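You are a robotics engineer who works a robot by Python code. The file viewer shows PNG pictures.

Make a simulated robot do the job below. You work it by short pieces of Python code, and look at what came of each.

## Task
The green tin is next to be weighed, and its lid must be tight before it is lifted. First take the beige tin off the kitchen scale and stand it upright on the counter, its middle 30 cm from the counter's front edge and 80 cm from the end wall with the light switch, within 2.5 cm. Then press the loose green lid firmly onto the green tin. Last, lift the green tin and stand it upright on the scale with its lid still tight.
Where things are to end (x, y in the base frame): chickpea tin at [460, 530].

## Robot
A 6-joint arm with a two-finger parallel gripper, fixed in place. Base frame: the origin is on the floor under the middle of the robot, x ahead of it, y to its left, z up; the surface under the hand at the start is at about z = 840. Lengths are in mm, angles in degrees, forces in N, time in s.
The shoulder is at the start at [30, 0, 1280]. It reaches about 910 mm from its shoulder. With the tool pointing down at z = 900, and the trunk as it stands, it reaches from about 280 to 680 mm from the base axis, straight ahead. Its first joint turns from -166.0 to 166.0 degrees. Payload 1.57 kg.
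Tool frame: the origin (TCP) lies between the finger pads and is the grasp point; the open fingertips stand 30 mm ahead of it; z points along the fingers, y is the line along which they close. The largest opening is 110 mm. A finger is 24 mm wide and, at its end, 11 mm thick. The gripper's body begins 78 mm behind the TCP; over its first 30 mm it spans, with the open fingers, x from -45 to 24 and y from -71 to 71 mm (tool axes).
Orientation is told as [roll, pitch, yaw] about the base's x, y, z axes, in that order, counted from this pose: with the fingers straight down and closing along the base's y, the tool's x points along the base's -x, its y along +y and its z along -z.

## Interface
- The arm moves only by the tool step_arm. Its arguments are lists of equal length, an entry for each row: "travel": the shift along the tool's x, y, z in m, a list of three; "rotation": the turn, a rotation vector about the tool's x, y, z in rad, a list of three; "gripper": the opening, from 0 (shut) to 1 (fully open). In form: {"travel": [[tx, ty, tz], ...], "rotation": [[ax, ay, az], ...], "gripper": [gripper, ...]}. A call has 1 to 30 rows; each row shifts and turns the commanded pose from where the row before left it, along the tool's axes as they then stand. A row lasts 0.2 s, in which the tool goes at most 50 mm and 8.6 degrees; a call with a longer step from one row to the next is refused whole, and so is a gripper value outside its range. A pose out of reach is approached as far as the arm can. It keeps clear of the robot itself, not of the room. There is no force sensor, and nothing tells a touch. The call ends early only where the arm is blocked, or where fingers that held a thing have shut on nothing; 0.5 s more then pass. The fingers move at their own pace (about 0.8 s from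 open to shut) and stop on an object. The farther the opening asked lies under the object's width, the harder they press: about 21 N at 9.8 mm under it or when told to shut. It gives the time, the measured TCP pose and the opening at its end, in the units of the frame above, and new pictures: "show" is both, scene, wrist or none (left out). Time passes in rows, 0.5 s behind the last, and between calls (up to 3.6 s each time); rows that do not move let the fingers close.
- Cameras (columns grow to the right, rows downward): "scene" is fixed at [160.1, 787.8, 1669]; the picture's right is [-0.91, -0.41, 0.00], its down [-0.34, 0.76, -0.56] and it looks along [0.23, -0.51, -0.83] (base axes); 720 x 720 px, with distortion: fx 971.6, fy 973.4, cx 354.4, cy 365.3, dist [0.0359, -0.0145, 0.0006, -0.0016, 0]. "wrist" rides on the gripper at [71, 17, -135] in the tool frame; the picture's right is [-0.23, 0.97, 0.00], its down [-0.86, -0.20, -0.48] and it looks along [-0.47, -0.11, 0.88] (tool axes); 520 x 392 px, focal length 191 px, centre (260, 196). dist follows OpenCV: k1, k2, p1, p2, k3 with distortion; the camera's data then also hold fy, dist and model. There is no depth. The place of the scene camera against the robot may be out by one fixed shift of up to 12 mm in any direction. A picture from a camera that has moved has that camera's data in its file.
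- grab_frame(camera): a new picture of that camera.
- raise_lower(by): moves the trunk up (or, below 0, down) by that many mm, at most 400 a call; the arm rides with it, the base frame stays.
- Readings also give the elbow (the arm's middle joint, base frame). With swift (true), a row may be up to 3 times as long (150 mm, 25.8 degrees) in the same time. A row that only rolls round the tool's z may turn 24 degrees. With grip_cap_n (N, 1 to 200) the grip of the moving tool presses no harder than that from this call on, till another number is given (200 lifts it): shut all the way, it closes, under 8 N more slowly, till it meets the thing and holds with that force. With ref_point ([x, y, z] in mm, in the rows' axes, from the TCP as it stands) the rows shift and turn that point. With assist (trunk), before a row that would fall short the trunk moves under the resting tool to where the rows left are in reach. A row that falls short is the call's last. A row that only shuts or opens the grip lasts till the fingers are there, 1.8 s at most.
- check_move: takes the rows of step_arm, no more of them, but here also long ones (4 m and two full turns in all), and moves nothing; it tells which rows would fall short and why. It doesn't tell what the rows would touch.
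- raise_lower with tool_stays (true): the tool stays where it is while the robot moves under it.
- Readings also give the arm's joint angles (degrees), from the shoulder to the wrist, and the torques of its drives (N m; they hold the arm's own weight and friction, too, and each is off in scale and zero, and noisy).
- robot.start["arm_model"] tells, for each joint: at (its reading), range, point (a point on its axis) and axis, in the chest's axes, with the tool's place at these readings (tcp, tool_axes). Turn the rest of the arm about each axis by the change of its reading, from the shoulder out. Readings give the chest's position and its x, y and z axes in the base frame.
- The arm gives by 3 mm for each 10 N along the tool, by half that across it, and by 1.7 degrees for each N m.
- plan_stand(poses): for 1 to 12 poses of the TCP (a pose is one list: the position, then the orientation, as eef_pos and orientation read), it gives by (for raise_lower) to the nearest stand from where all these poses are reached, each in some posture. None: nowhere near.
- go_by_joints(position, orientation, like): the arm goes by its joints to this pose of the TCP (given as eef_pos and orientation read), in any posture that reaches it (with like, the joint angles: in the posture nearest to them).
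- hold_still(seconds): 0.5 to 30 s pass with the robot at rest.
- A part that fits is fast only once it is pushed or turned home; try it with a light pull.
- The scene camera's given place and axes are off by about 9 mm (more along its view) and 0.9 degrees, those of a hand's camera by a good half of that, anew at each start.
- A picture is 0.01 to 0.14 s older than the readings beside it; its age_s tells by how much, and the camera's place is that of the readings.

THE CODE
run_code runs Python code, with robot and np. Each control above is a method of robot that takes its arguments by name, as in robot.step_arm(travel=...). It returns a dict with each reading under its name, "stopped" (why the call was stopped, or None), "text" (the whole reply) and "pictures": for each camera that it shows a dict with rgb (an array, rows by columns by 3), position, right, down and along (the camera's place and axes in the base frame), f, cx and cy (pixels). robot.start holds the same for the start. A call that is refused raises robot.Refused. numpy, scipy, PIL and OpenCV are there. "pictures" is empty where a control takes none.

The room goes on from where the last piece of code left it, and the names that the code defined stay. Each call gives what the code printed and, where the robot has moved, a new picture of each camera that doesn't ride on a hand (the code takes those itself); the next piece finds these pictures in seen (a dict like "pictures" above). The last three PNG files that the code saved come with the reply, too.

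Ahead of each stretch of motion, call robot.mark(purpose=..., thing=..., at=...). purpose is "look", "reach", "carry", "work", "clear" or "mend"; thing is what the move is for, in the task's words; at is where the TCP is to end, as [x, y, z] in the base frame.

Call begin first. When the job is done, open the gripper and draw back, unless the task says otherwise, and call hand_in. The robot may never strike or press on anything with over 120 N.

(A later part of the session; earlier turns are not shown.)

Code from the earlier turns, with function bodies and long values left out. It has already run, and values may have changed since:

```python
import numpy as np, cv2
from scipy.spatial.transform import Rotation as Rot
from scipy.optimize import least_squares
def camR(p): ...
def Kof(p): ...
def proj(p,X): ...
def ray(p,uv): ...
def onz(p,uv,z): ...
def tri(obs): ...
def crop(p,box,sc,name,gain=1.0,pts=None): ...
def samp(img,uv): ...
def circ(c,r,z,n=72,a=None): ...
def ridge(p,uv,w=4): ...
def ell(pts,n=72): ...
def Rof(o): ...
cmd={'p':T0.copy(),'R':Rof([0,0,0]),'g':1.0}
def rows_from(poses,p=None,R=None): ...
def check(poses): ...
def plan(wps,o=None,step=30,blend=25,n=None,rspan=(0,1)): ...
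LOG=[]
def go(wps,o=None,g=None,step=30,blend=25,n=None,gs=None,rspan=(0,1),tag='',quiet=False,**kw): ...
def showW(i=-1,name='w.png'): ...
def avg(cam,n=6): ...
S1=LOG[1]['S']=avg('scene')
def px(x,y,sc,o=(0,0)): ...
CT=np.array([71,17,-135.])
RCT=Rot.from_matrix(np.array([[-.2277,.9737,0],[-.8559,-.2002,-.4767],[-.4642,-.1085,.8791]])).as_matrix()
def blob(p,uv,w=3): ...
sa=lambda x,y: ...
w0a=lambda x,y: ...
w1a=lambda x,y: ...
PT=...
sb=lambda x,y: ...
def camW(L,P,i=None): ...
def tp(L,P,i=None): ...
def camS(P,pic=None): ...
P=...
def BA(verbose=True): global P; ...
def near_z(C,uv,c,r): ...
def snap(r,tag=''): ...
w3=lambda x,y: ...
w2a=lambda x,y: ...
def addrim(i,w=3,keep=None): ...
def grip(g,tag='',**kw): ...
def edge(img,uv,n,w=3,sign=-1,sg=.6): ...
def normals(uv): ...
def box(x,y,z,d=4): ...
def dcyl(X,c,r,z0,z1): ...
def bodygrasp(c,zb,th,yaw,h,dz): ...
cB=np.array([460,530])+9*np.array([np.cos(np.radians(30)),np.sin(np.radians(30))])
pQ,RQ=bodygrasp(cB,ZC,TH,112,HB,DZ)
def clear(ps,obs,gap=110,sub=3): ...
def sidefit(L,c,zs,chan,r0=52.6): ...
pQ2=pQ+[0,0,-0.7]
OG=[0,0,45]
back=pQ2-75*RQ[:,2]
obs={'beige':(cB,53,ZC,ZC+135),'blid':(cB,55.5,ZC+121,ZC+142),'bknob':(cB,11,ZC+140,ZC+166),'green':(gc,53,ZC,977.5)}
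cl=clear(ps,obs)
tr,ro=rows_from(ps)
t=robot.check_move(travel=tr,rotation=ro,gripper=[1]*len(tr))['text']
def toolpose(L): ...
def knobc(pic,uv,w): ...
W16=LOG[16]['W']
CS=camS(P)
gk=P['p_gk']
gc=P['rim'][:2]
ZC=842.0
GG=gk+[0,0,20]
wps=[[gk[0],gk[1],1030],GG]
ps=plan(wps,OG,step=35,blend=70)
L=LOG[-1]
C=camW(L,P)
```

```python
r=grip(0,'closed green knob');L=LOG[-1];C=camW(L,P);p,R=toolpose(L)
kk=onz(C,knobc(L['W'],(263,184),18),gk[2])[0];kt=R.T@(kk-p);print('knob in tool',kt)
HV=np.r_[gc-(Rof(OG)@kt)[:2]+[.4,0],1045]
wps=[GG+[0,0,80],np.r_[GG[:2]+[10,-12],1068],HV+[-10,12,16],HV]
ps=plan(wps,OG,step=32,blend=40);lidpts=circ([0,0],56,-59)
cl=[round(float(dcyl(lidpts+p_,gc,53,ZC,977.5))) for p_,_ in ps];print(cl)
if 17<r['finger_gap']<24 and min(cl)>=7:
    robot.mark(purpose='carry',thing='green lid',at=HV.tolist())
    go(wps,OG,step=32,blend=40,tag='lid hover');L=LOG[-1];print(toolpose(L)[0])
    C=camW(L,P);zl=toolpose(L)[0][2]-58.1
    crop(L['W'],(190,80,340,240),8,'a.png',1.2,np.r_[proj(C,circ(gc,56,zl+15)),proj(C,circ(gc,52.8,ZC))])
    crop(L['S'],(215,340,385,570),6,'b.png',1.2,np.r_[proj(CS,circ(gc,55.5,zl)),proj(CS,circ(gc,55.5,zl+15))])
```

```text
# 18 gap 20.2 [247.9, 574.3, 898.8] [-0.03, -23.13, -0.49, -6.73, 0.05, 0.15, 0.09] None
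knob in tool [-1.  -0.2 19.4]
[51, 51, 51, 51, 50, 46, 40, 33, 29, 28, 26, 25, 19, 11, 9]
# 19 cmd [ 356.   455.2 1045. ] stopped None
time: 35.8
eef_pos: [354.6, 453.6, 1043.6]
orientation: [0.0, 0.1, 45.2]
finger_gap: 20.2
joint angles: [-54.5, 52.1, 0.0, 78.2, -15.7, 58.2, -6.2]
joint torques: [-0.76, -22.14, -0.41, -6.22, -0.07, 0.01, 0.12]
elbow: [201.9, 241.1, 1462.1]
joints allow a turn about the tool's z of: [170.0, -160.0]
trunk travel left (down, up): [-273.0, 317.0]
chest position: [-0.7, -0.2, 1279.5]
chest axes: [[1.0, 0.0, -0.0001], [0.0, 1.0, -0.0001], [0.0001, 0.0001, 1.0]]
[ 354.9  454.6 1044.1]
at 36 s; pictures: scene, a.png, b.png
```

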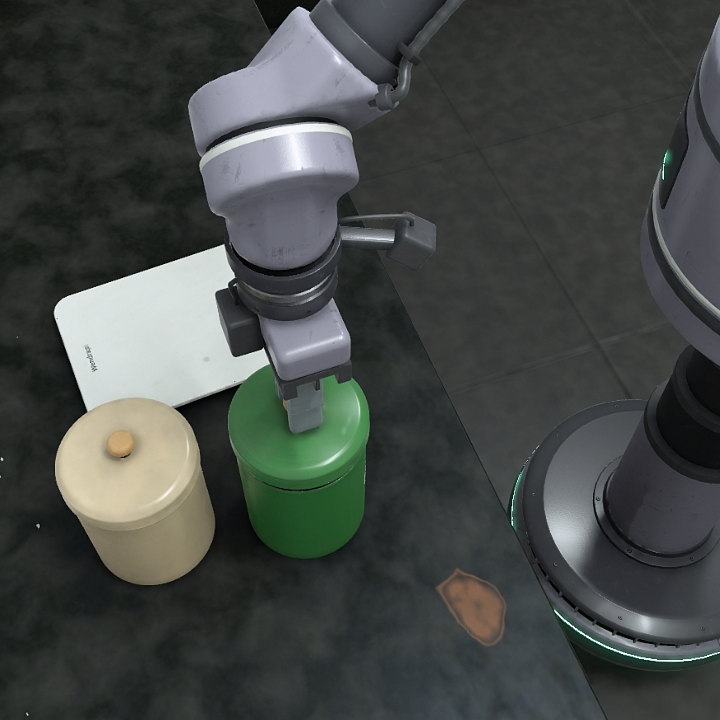

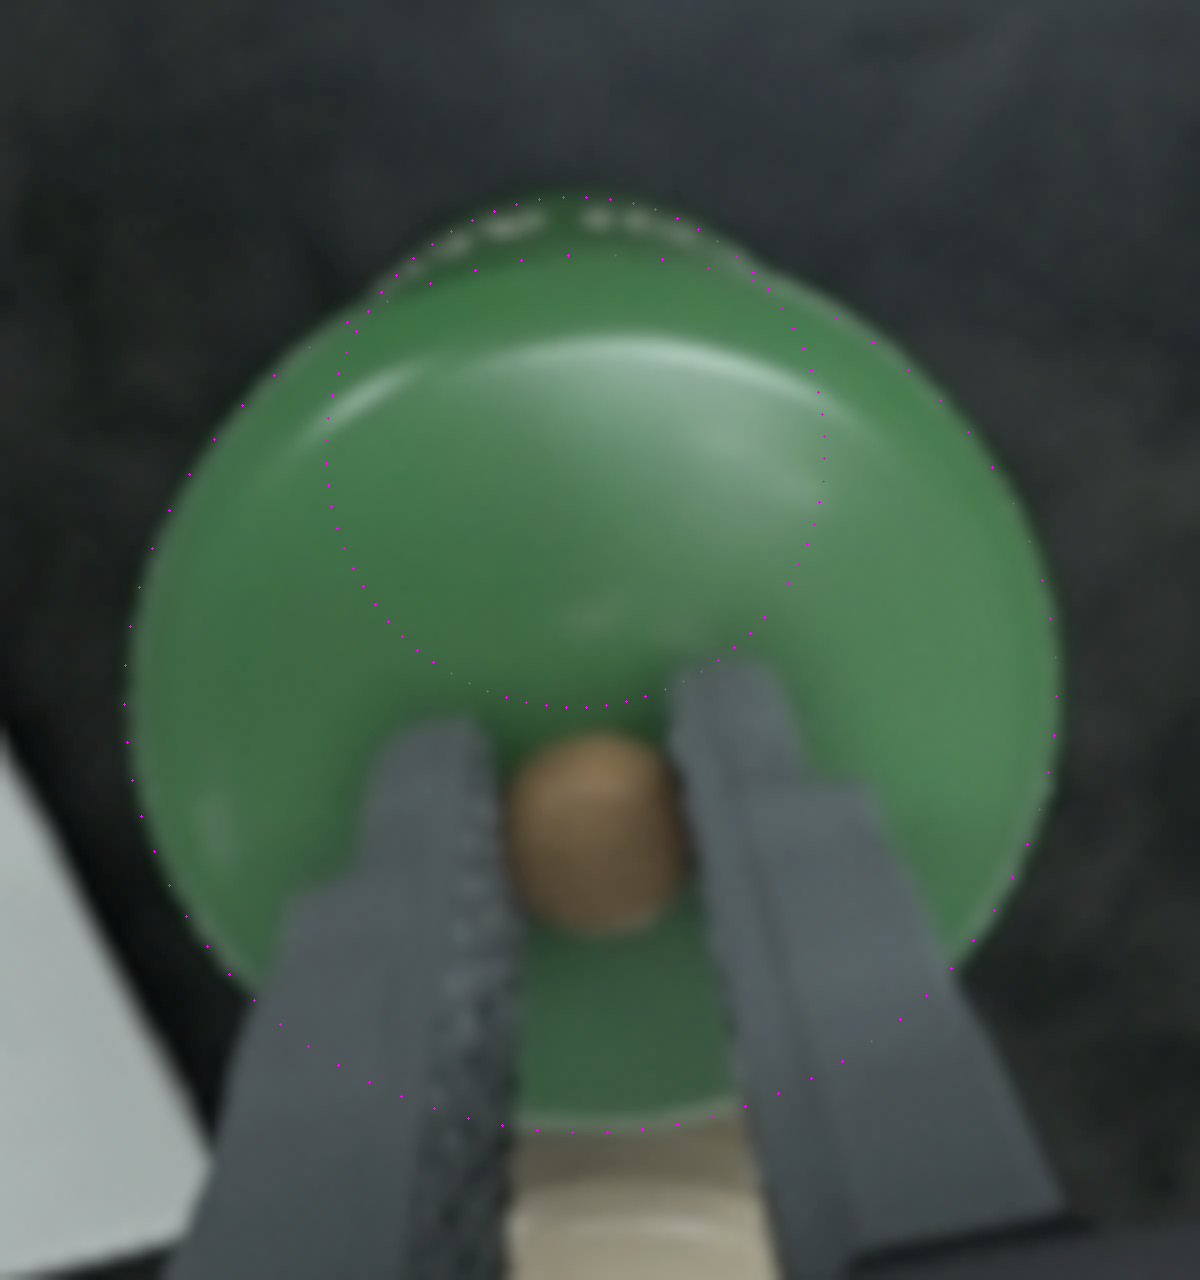

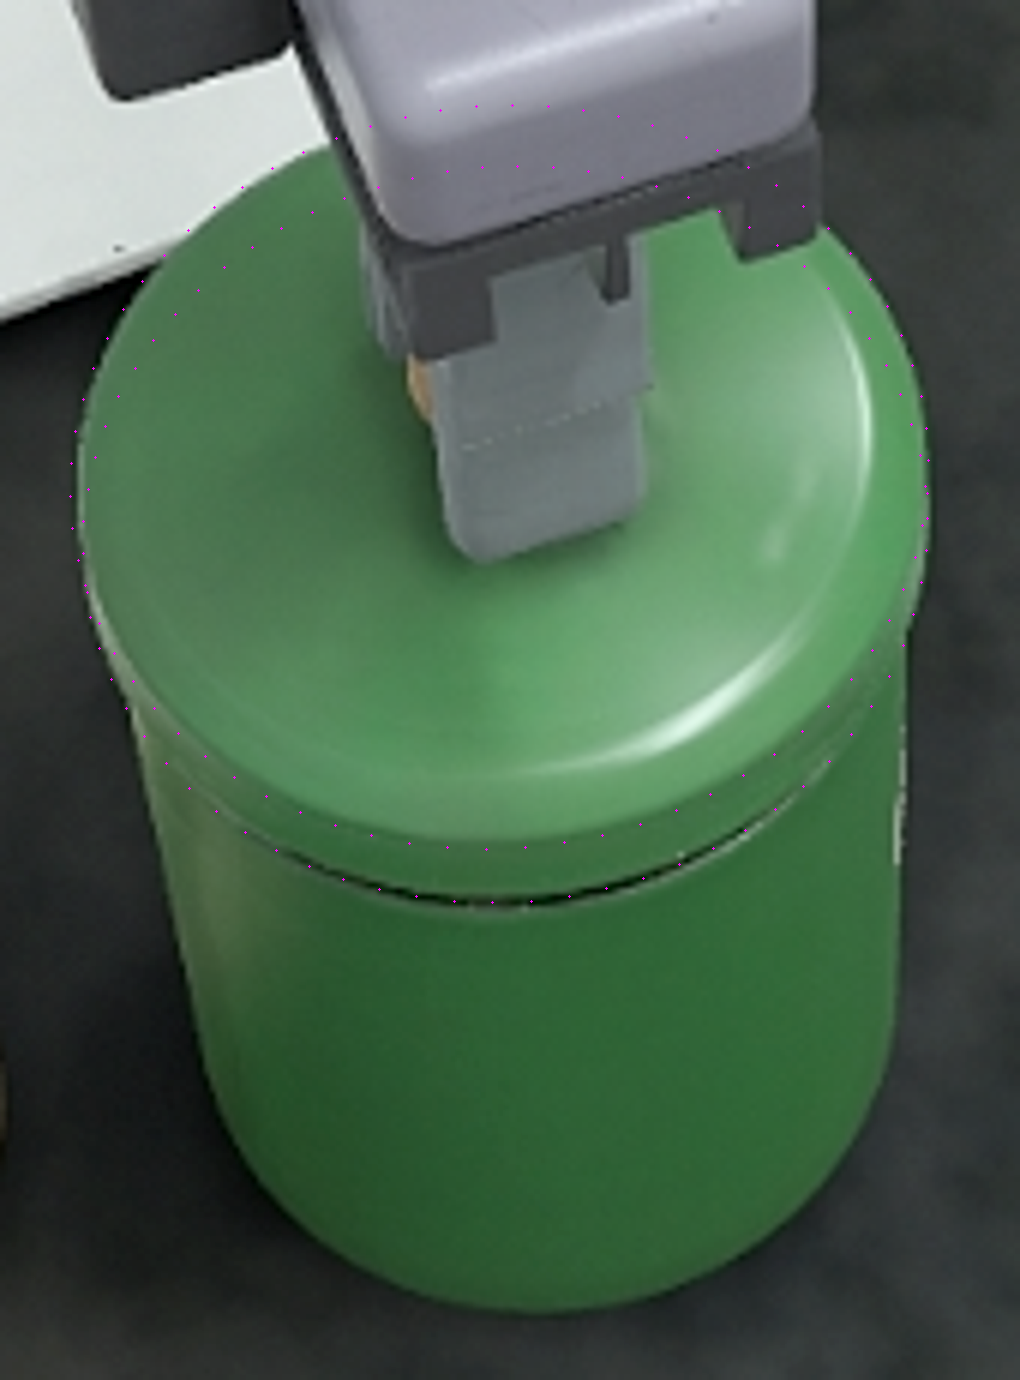

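```python
def lidfit(pic,C,c,z,mask,chan=lambda a:a[...,1],r0=55.3):
    uv_=proj(C,circ(c,r0,z,240));n_=normals(uv_);k=mask(uv_,n_)
    q,d,cc=edge(chan(pic['rgb'].astype(float)),uv_[k],n_[k],3);X=onz(C,q,z)
    f=least_squares(lambda v:np.hypot(X[:,0]-v[0],X[:,1]-v[1])-v[2],[c[0],c[1],r0],loss='soft_l1',f_scale=.2);return np.r_[f.x,np.std(f.fun)]
mS=lambda u,n_:(n_[:,1]<.05)&(((u[:,0]<242))|(u[:,0]>356))
with np.printoptions(precision=2):
    a=lidfit(L['S'],CS,gc,zl+15,mS);print('scene',a,a[:2]-gc)
    a0=lidfit(S1,CS,gk,ZC+15,lambda u,n_:n_[:,1]<.05);print('scene, on counter',a0,a0[:2]-gk[:2])
    b=lidfit(L['W'],C,gc,zl+15,lambda u,n_:((u[:,1]>122)&(u[:,1]<196)));print('wrist',b,b[:2]-gc)
    b0=lidfit(LOG[18]['W'],C,gc,zl+15,lambda u,n_:((u[:,1]>122)&(u[:,1]<196)));print('wrist at pick',b0)
```

```text
scene [356.41 455.12  54.93   0.11] [ 0.02 -0.57]
scene, on counter [250.77 575.59  54.98   0.08] [ 0.29 -0.39]
wrist [356.02 455.94  56.03   0.21] [-0.38  0.25]
wrist at pick [355.86 455.92  55.95   0.21]
at 36 s; pictures: none, as the robot has not moved
```

```python
SE=np.r_[HV[:2]+[.3,.1],1021.5]
robot.mark(purpose='work',thing='green lid',at=SE.tolist())
go([SE],n=7,tag='lid on');L=LOG[-1];print(toolpose(L)[0])
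ZH=P['rim'][2]+.5
with np.printoptions(precision=2):
    a=lidfit(L['S'],CS,gc,ZH,mS);print('scene',a,a[:2]-gc)
crop(L['W'],(190,80,340,240),6,'a.png',1.2)
crop(L['S'],(215,340,385,570),6,'b.png',1.2,np.r_[proj(CS,circ(gc,55,ZH-15)),proj(CS,circ(gc,55,ZH))])
```

```text
# 20 cmd [ 356.3  455.3 1021.5] stopped None
time: 37.5
eef_pos: [354.8, 454.8, 1020.4]
orientation: [-0.1, 0.0, 45.2]
finger_gap: 20.2
joint angles: [-54.5, 54.5, 0.0, 78.0, -15.0, 55.6, -5.3]
joint torques: [0.24, -19.61, -0.61, -5.66, 0.03, 0.07, 0.07]
elbow: [202.7, 245.3, 1450.0]
joints allow a turn about the tool's z of: [170.0, -160.0]
trunk travel left (down, up): [-273.0, 317.0]
chest position: [-1.0, -0.5, 1279.5]
chest axes: [[1.0, 0.0, 0.0001], [0.0, 1.0, 0.0002], [-0.0001, -0.0002, 1.0]]
[ 355.3  455.1 1021.4]
scene [357.11 454.98  55.19   0.09] [ 0.71 -0.71]
at 38 s; pictures: scene, a.png, b.png
```

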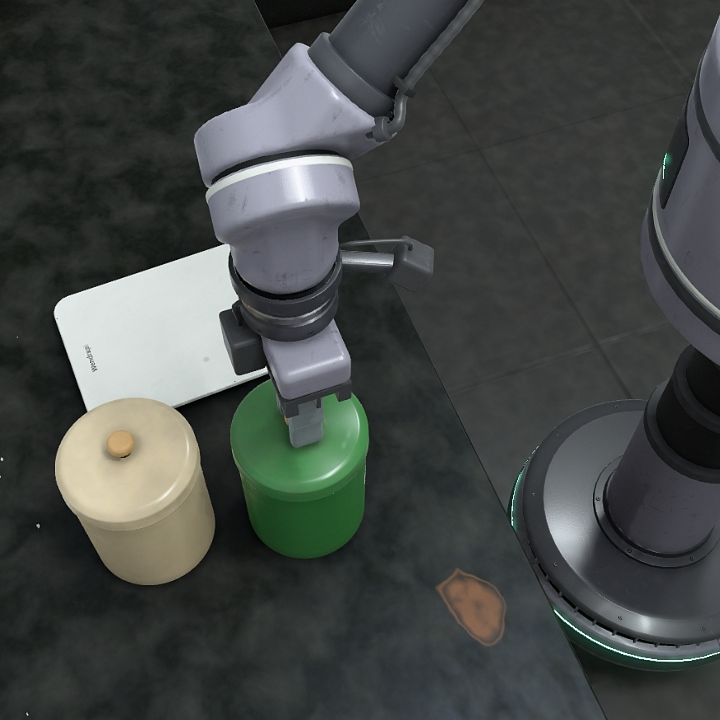

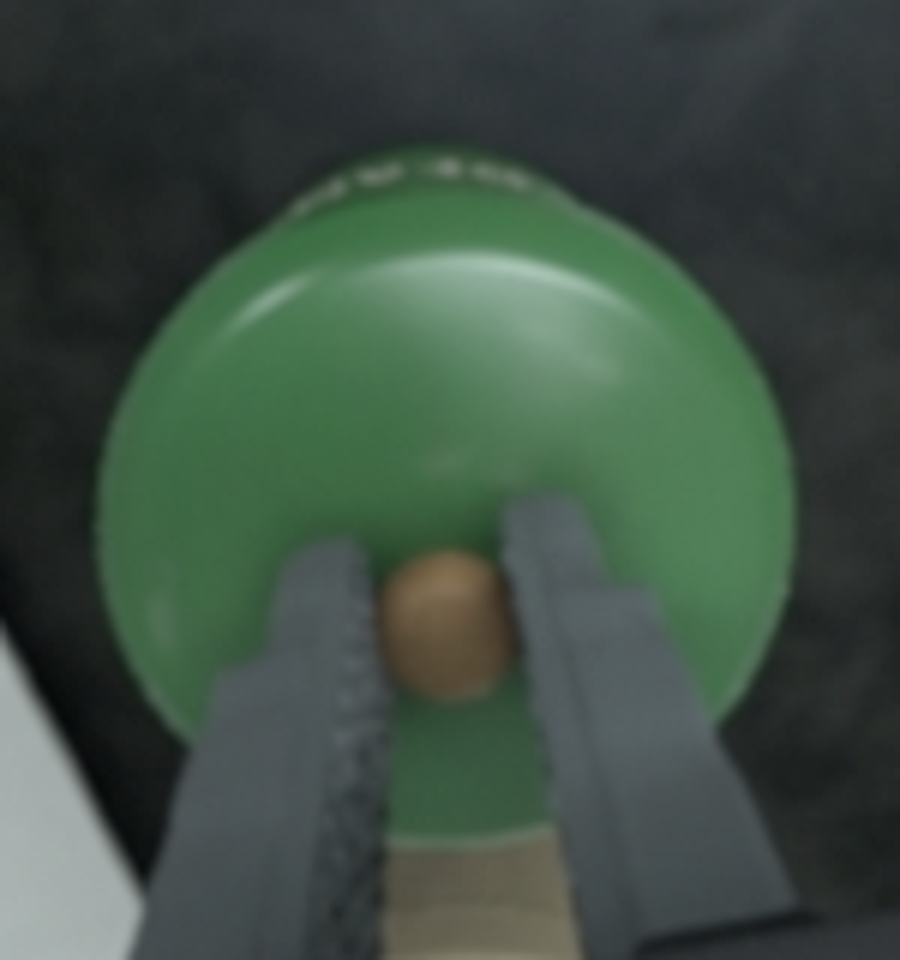

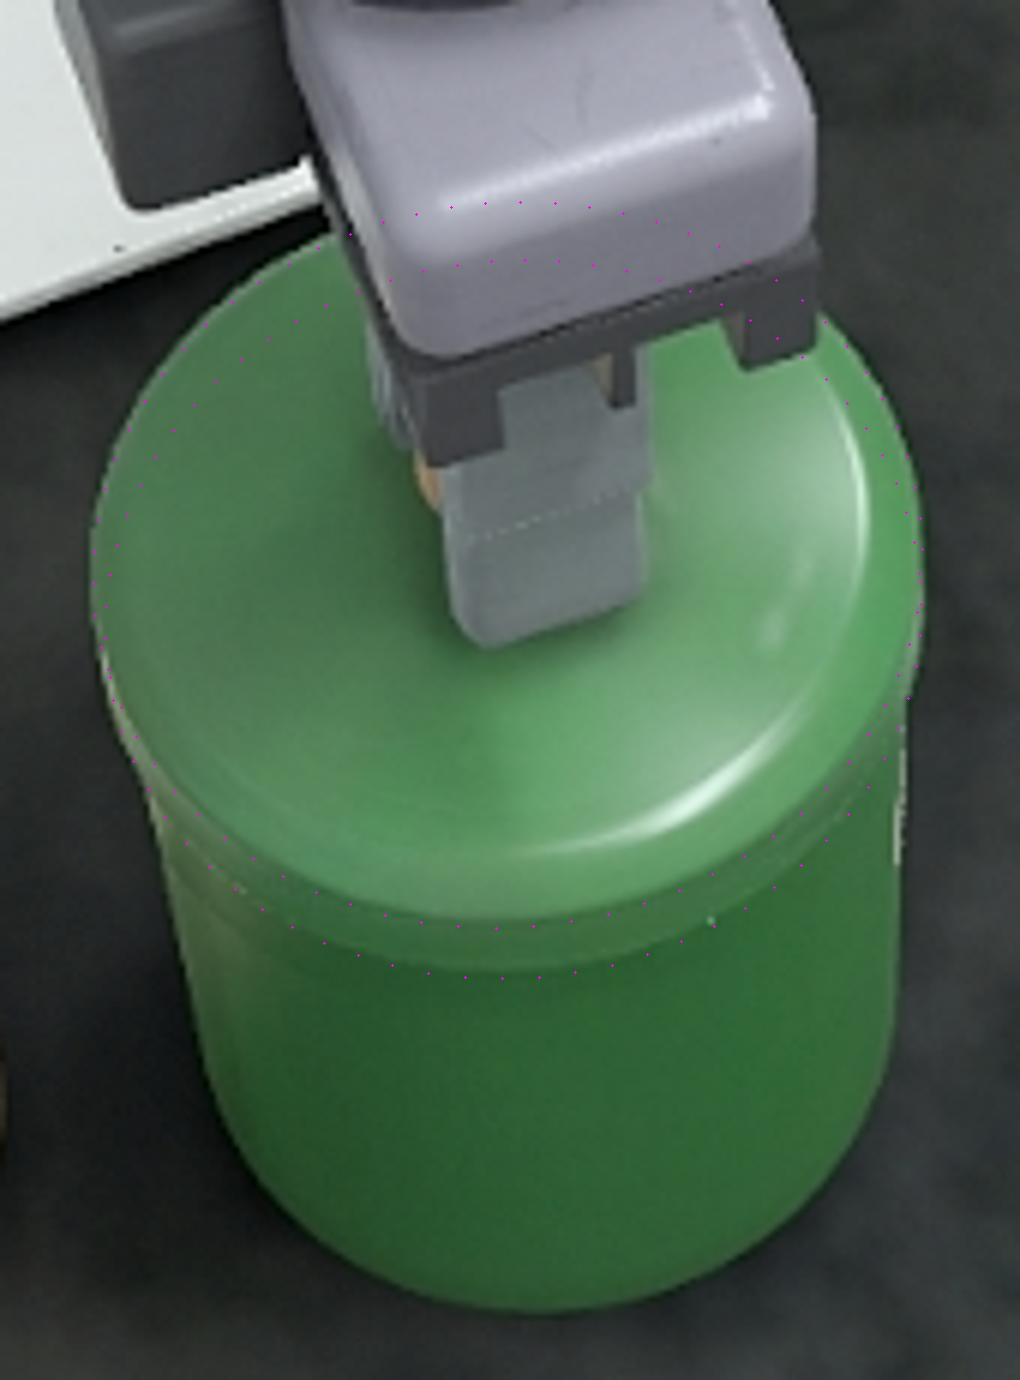

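```python
robot.mark(purpose='work',thing='green lid',at=(SE-[0,0,15]).tolist())
go([SE-[0,0,15]],n=5,tag='lid press');L=LOG[-1];print(toolpose(L)[0])
with np.printoptions(precision=2):
    a=lidfit(L['S'],CS,gc,ZH,mS);print('scene',a,a[:2]-gc)
crop(L['W'],(190,80,340,240),6,'a.png',1.2)
crop(L['S'],(215,340,385,570),6,'b.png',1.2,np.r_[proj(CS,circ(gc,55,ZH-15)),proj(CS,circ(gc,55,ZH))])
```

```text
# 21 cmd [ 356.3  455.3 1006.5] stopped None
time: 38.7
eef_pos: [354.6, 453.3, 1017.8]
orientation: [0.0, -0.3, 45.2]
finger_gap: 20.3
joint angles: [-54.4, 55.1, 0.0, 77.5, -14.7, 55.2, -5.4]
joint torques: [1.39, -6.5, -1.0, -0.56, -0.35, -0.68, 0.13]
elbow: [205.3, 246.9, 1447.3]
joints allow a turn about the tool's z of: [170.0, -160.0]
trunk travel left (down, up): [-273.0, 317.0]
chest position: [-1.5, -2.3, 1280.5]
chest axes: [[1.0, 0.0, 0.0014], [0.0, 1.0, 0.0019], [-0.0014, -0.0019, 1.0]]
[ 355.4  453.8 1019.3]
scene [356.88 455.23  55.14   0.1 ] [ 0.49 -0.46]
at 39 s; pictures: scene, a.png, b.png
```

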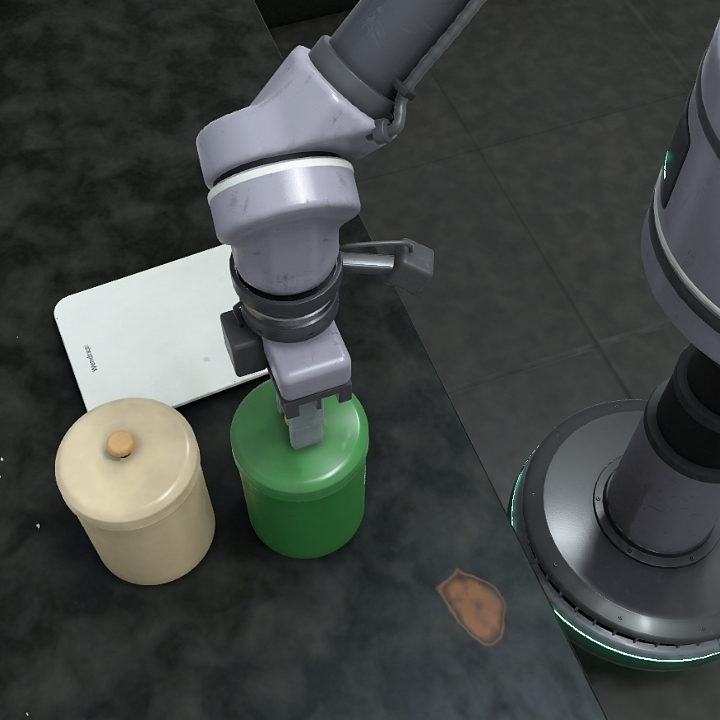

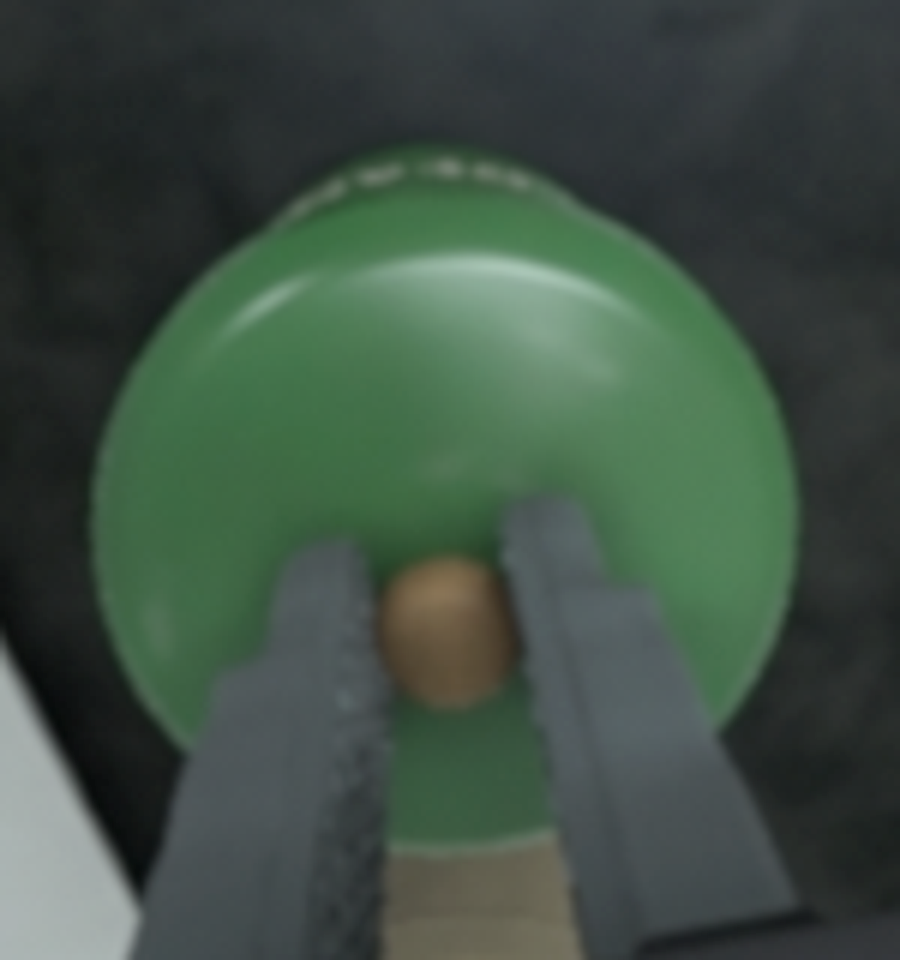

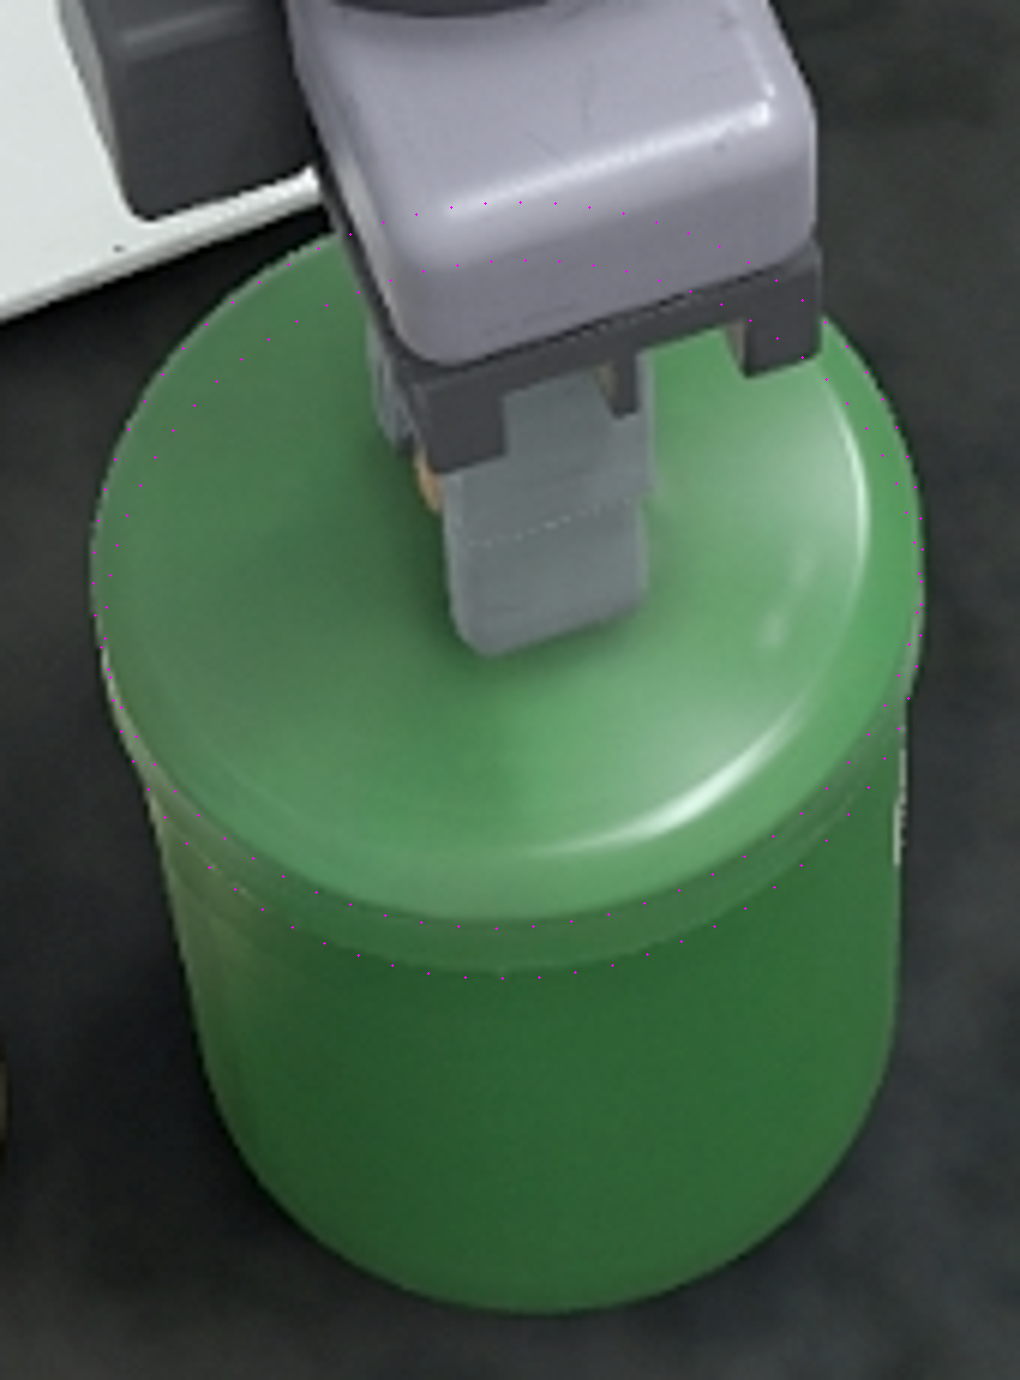

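```python
PU=np.r_[SE[:2],1021.3]
robot.mark(purpose='work',thing='green lid',at=PU.tolist())
go([PU],n=5,tag='lid pull');L=LOG[-1];print(toolpose(L)[0])
with np.printoptions(precision=2):
    a=lidfit(L['S'],CS,gc,ZH,mS);print('scene',a,a[:2]-gc)
    for i in(19,20,21,22):print(i,LOG[i]['tq'],lidfit(LOG[i]['W'],C,gc,zl+15,lambda u,n_:((u[:,1]>122)&(u[:,1]<196))))
crop(L['S'],(215,340,385,570),6,'b.png',1.2,np.r_[proj(CS,circ(gc,55,ZH-15)),proj(CS,circ(gc,55,ZH))])
```

```text
# 22 cmd [ 356.3  455.3 1021.3] stopped None
time: 40.0
eef_pos: [354.4, 454.8, 1019.6]
orientation: [-0.1, 0.0, 45.2]
finger_gap: 20.2
joint angles: [-54.4, 54.5, 0.0, 78.1, -14.8, 55.4, -5.4]
joint torques: [-0.6, -20.61, -0.81, -6.95, -0.08, 0.11, 0.11]
elbow: [205.2, 246.1, 1451.7]
joints allow a turn about the tool's z of: [170.0, -160.0]
trunk travel left (down, up): [-273.0, 317.0]
chest position: [0.6, 1.2, 1280.4]
chest axes: [[1.0, 0.0, 0.0001], [0.0, 1.0, 0.0001], [-0.0001, -0.0001, 1.0]]
[ 354.9  454.8 1020.9]
scene [357.48 454.17  55.28   0.11] [ 1.09 -1.52]
19 [ -0.76 -22.14  -0.41  -6.22  -0.07   0.01   0.12] [356.02 455.94  56.03   0.21]
20 [  0.24 -19.61  -0.61  -5.66   0.03   0.07   0.07] [355.96 455.9   56.01   0.21]
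21 [ 1.39 -6.5  -1.   -0.56 -0.35 -0.68  0.13] [356.75 456.17  56.72   0.22]
22 [ -0.6  -20.61  -0.81  -6.95  -0.08   0.11   0.11] [356.82 456.29  56.71   0.23]
at 40 s; pictures: scene, b.png
```

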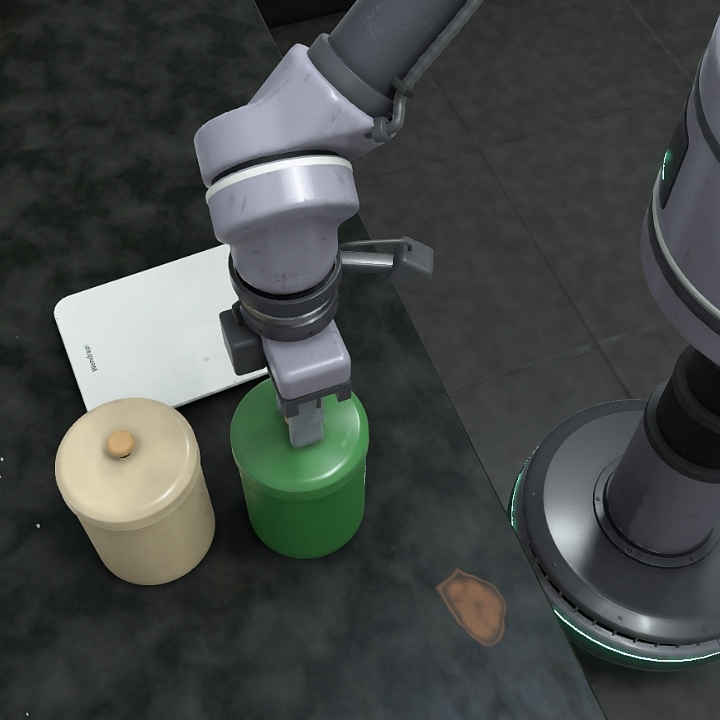

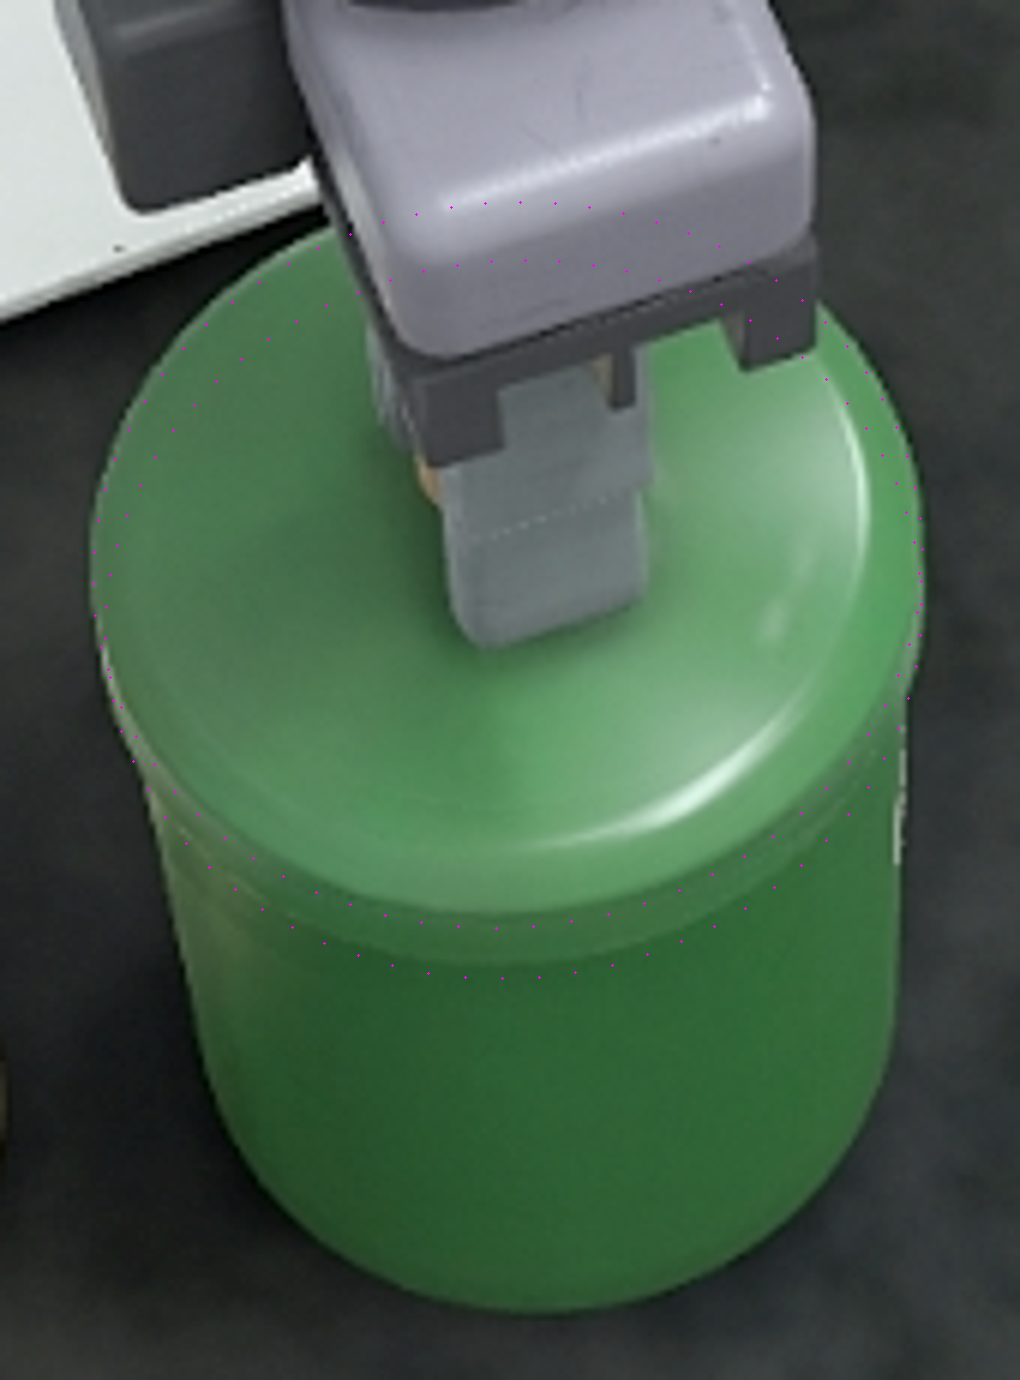

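```python
def lidstate(i=-1):
    L=LOG[i];a=lidfit(L['S'],CS,gc,ZH+max(0,L['cp'][2]-1019.2)*0,mS)
    best=None
    for dz in np.arange(0,30,2.):
        a=lidfit(L['S'],CS,gc,ZH+dz,mS);v=(gc-CS['position'][:2])/(CS['position'][2]-ZH-dz);h=dz+(a[:2]-gc-[.49,-.46])@v/(v@v)
        if a[3]<.25 and abs(a[2]-55.1)<.5 and (best is None or abs(h-dz)<best[0]):best=(abs(h-dz),h,a)
    b=lidfit(L['W'],C19,gc,zl+15,lambda u,n_:((u[:,1]>122)&(u[:,1]<196)))
    print(L['tag'],'lid above seat %.2f'%best[1],np.round(best[2],2).tolist(),'| lid up the pads %.2f'%((b[2]/56.02-1)*174),np.round(b,2).tolist())
C19=camW(LOG[19],P)
robot.mark(purpose='mend',thing='green lid',at=[SE[0],SE[1],1043.2])
go([np.r_[SE[:2],1028]],n=5,tag='weak lift',grip_cap_n=2)
for i in(19,20,21,22,23):lidstate(i)
crop(LOG[-1]['S'],(215,340,385,570),5,'b.png',1.2)
```

```text
# 23 cmd [ 356.3  455.3 1028. ] stopped None
time: 41.3
eef_pos: [353.7, 454.2, 1025.8]
orientation: [-0.1, 0.1, 45.2]
finger_gap: 21.2
joint angles: [-54.5, 53.8, 0.0, 78.2, -15.1, 56.2, -5.6]
joint torques: [-0.3, -21.39, -0.71, -6.24, 0.01, 0.16, 0.07]
elbow: [204.8, 241.6, 1454.6]
joints allow a turn about the tool's z of: [170.0, -160.0]
trunk travel left (down, up): [-273.0, 317.0]
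chest position: [0.7, 1.3, 1280.5]
chest axes: [[1.0, 0.0, 0.0], [0.0, 1.0, 0.0], [0.0, 0.0, 1.0]]
lid hover lid above seat 23.11 [356.22, 455.44, 54.87, 0.13] | lid up the pads 0.04 [356.02, 455.94, 56.03, 0.21]
lid on lid above seat 0.59 [357.11, 454.98, 55.19, 0.09] | lid up the pads -0.03 [355.96, 455.9, 56.01, 0.21]
lid press lid above seat -0.00 [356.88, 455.23, 55.14, 0.1] | lid up the pads 2.17 [356.75, 456.17, 56.72, 0.22]
lid pull lid above seat 2.19 [356.9, 455.12, 55.11, 0.09] | lid up the pads 2.13 [356.82, 456.29, 56.71, 0.23]
weak lift lid above seat 8.53 [356.9, 454.88, 55.12, 0.08] | lid up the pads 2.19 [356.86, 456.3, 56.72, 0.23]
at 41 s; pictures: scene, b.png
```

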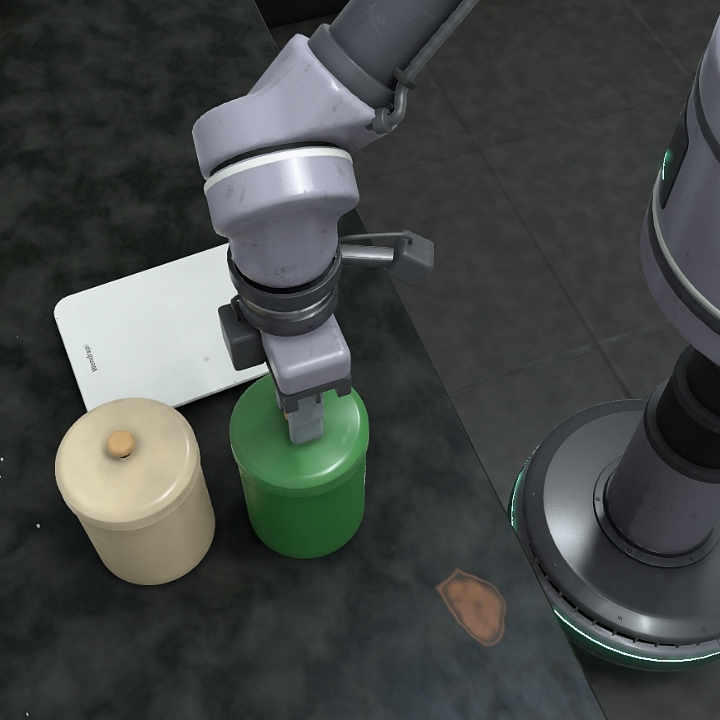

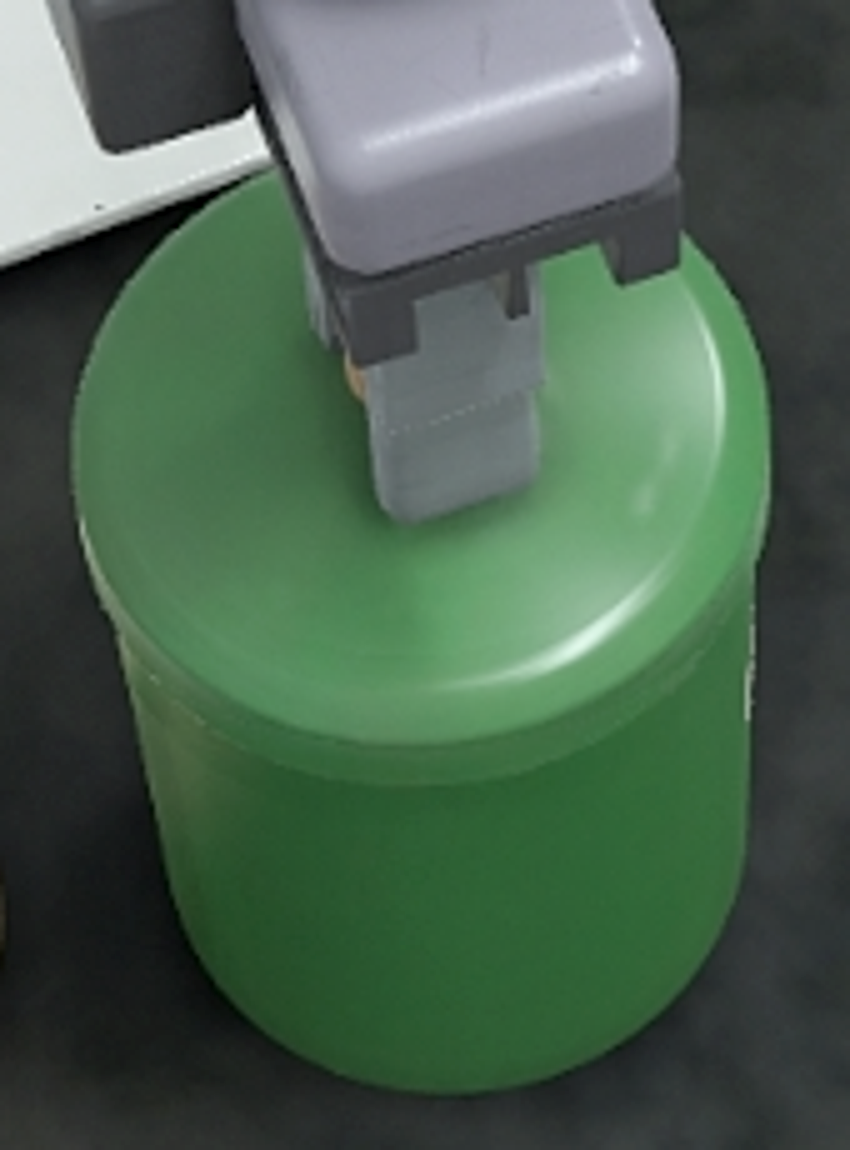

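```python
go([np.r_[SE[:2],1043.2]],n=4,tag='lid clear',grip_cap_n=200,quiet=True);lidstate()
a=lidfit(LOG[-1]['S'],CS,gc,ZH+23.8,mS);e=a[:2]-gc-[.49,-.46];print('offset',e,LOG[-1]['gap'])
if np.linalg.norm(e)<1.0:
    robot.mark(purpose='work',thing='green lid',at=[SE[0],SE[1],1010])
    go([np.r_[SE[:2],1010]],n=9,tag='lid press again');lidstate()
crop(LOG[-1]['S'],(215,340,385,570),5,'b.png',1.2)
```

```text
Traceback (most recent call last):
  File "code32", line 2, in <module>
    go([np.r_[SE[:2],1043.2]],n=4,tag='lid clear',grip_cap_n=200,quiet=True);lidstate()
                                                                             ~~~~~~~~^^
  File "code31", line 9, in lidstate
    print(L['tag'],'lid above seat %.2f'%best[1],np.round(best[2],2).tolist(),'| lid up the pads %.2f'%((b[2]/56.02-1)*174),np.round(b,2).tolist())
                                         ~~~~^^^
TypeError: 'NoneType' object is not subscriptable
at 43 s; pictures: scene
```

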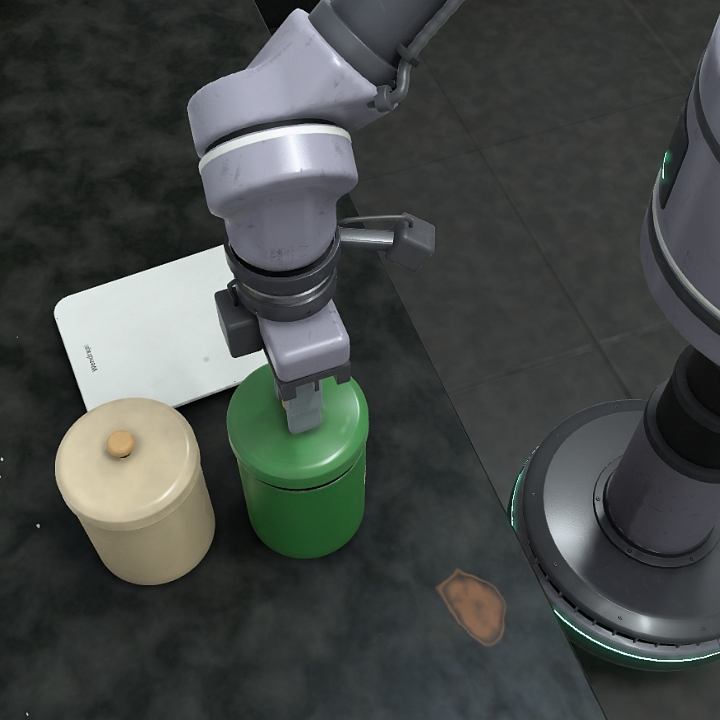

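```python
mS=lambda u,n_:(n_[:,1]<.05)&(((u[:,0]<238))|(u[:,0]>356))
with np.printoptions(precision=2):
    a=lidfit(LOG[21]['S'],CS,gc,ZH,mS);print('seat',a);SEAT=a[:2]
    for i,h in((19,23.3),(24,23.7)):
        a=lidfit(LOG[i]['S'],CS,gc,ZH+h,mS);print(i,a,a[:2]-SEAT,toolpose(LOG[i])[0],LOG[i]['gap'],LOG[i]['o'],lidfit(LOG[i]['W'],C19,gc,zl+15,lambda u,n_:((u[:,1]>122)&(u[:,1]<196))))
crop(LOG[-1]['S'],(215,340,385,570),6,'b.png',1.2,np.r_[proj(CS,circ(SEAT,55,ZH+23.7)),proj(CS,circ(SEAT,54.3,ZH+8.7))])
```

```text
seat [356.84 455.3   55.14   0.1 ]
19 [356.47 455.03  54.92   0.07] [-0.37 -0.27] [ 354.9   454.6  1044.07] 20.2 [ 0.   0.1 45.2] [356.02 455.94  56.03   0.21]
24 [357.31 455.03  55.08   0.1 ] [ 0.47 -0.27] [ 355.64  454.49 1043.32] 20.0 [-0.1  0.1 45.2] [356.88 456.3   56.75   0.23]
at 43 s; pictures: b.png
```

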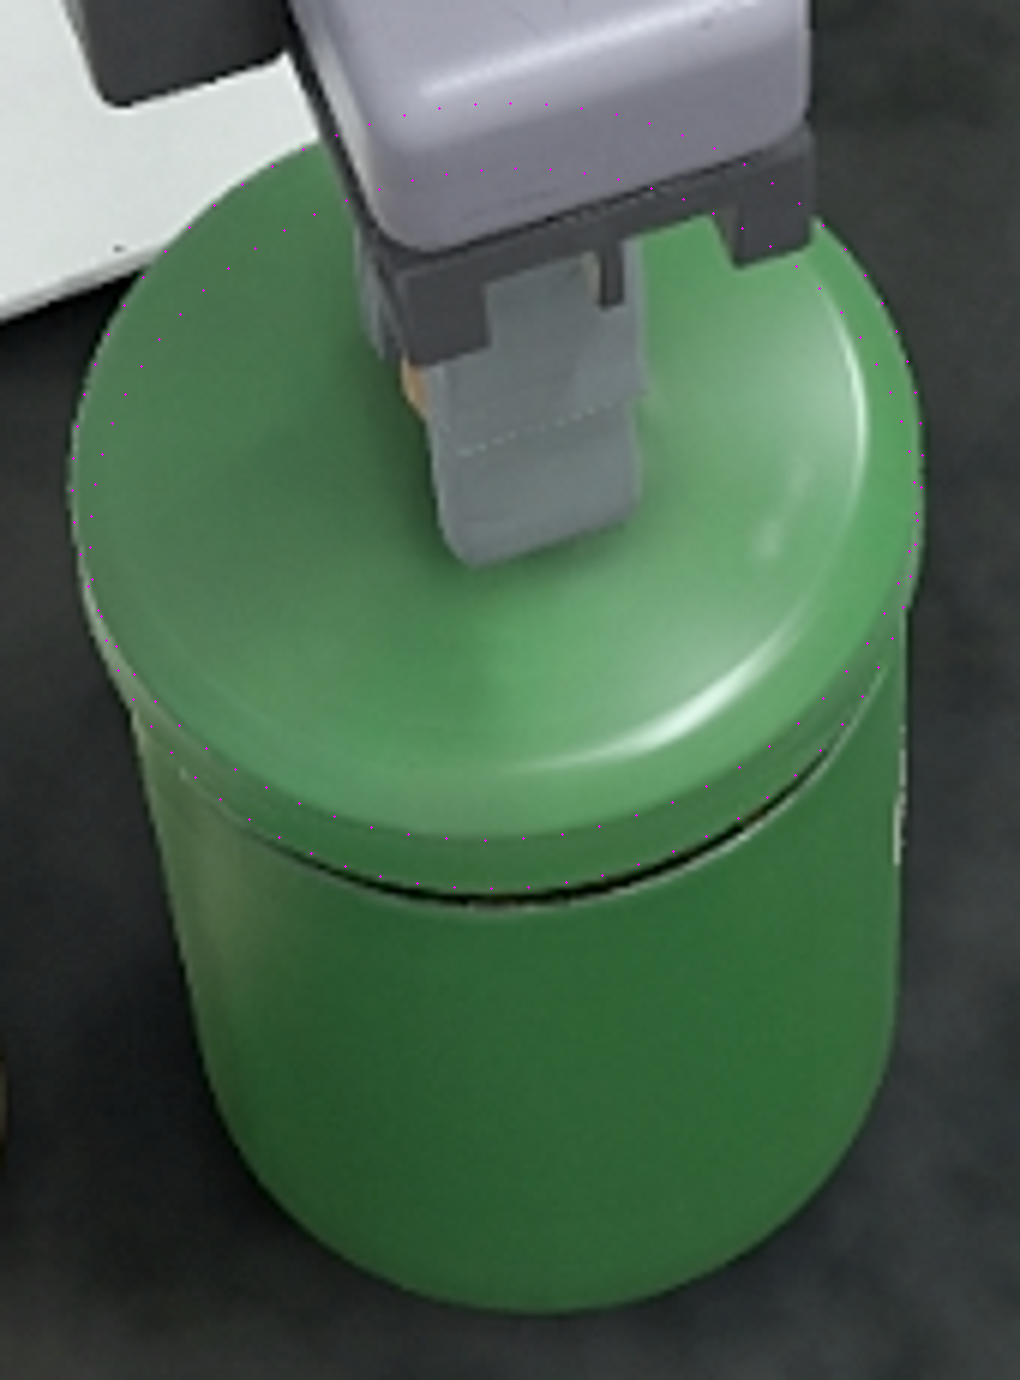

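```python
SE[:2]-=[.3,0]
def lidstate(i=-1,h0=0):
    L=LOG[i];a=lidfit(L['S'],CS,SEAT,ZH+h0,mS);v=(gc-CS['position'][:2])/(CS['position'][2]-ZH-h0)
    b=lidfit(L['W'],C19,gc,zl+15,lambda u,n_:((u[:,1]>122)&(u[:,1]<196)))
    print(L['tag'],'lid above seat %.2f'%(h0+(a[:2]-SEAT)@v/(v@v)),np.round(a,2).tolist(),'| lid up the pads %.2f'%((b[2]/56.02-1)*174),np.round(b,2).tolist())
robot.mark(purpose='work',thing='green lid',at=[SE[0],SE[1],1010])
go([np.r_[SE[:2],1010]],n=9,tag='lid press again');lidstate()
go([np.r_[SE[:2],1017]],n=3,tag='eased');lidstate()
crop(LOG[-1]['S'],(215,340,385,570),5,'b.png',1.2)
```

```text
# 25 cmd [ 356.   455.3 1010. ] stopped None
time: 44.4
eef_pos: [354.1, 454.2, 1017.6]
orientation: [0.0, -0.1, 45.2]
finger_gap: 20.0
joint angles: [-54.4, 55.0, 0.0, 77.8, -14.6, 55.1, -5.4]
joint torques: [0.98, -8.29, -0.7, -0.95, -0.54, 0.03, 0.14]
elbow: [204.5, 246.1, 1447.7]
joints allow a turn about the tool's z of: [170.0, -160.0]
trunk travel left (down, up): [-273.0, 317.0]
chest position: [-1.5, -0.7, 1281.6]
chest axes: [[1.0, 0.0, 0.0011], [0.0, 1.0, 0.001], [-0.0011, -0.001, 1.0]]
lid press again lid above seat 0.20 [356.91, 455.21, 55.15, 0.1] | lid up the pads 2.20 [356.81, 456.26, 56.73, 0.23]
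# 26 cmd [ 356.   455.3 1017. ] stopped None
time: 45.2
eef_pos: [354.1, 454.2, 1017.6]
orientation: [0.0, -0.1, 45.2]
finger_gap: 20.0
joint angles: [-54.4, 54.7, 0.0, 78.1, -14.6, 55.0, -5.3]
joint torques: [-0.03, -19.79, -0.71, -5.05, 0.19, -0.01, 0.09]
elbow: [204.8, 243.7, 1448.9]
joints allow a turn about the tool's z of: [170.0, -160.0]
trunk travel left (down, up): [-273.0, 317.0]
chest position: [-0.6, 0.8, 1280.2]
chest axes: [[1.0, 0.0, 0.0002], [0.0, 1.0, 0.0003], [-0.0002, -0.0003, 1.0]]
eased lid above seat 0.38 [356.98, 455.14, 55.12, 0.1] | lid up the pads 2.20 [356.79, 456.25, 56.73, 0.22]
at 45 s; pictures: scene, b.png
```

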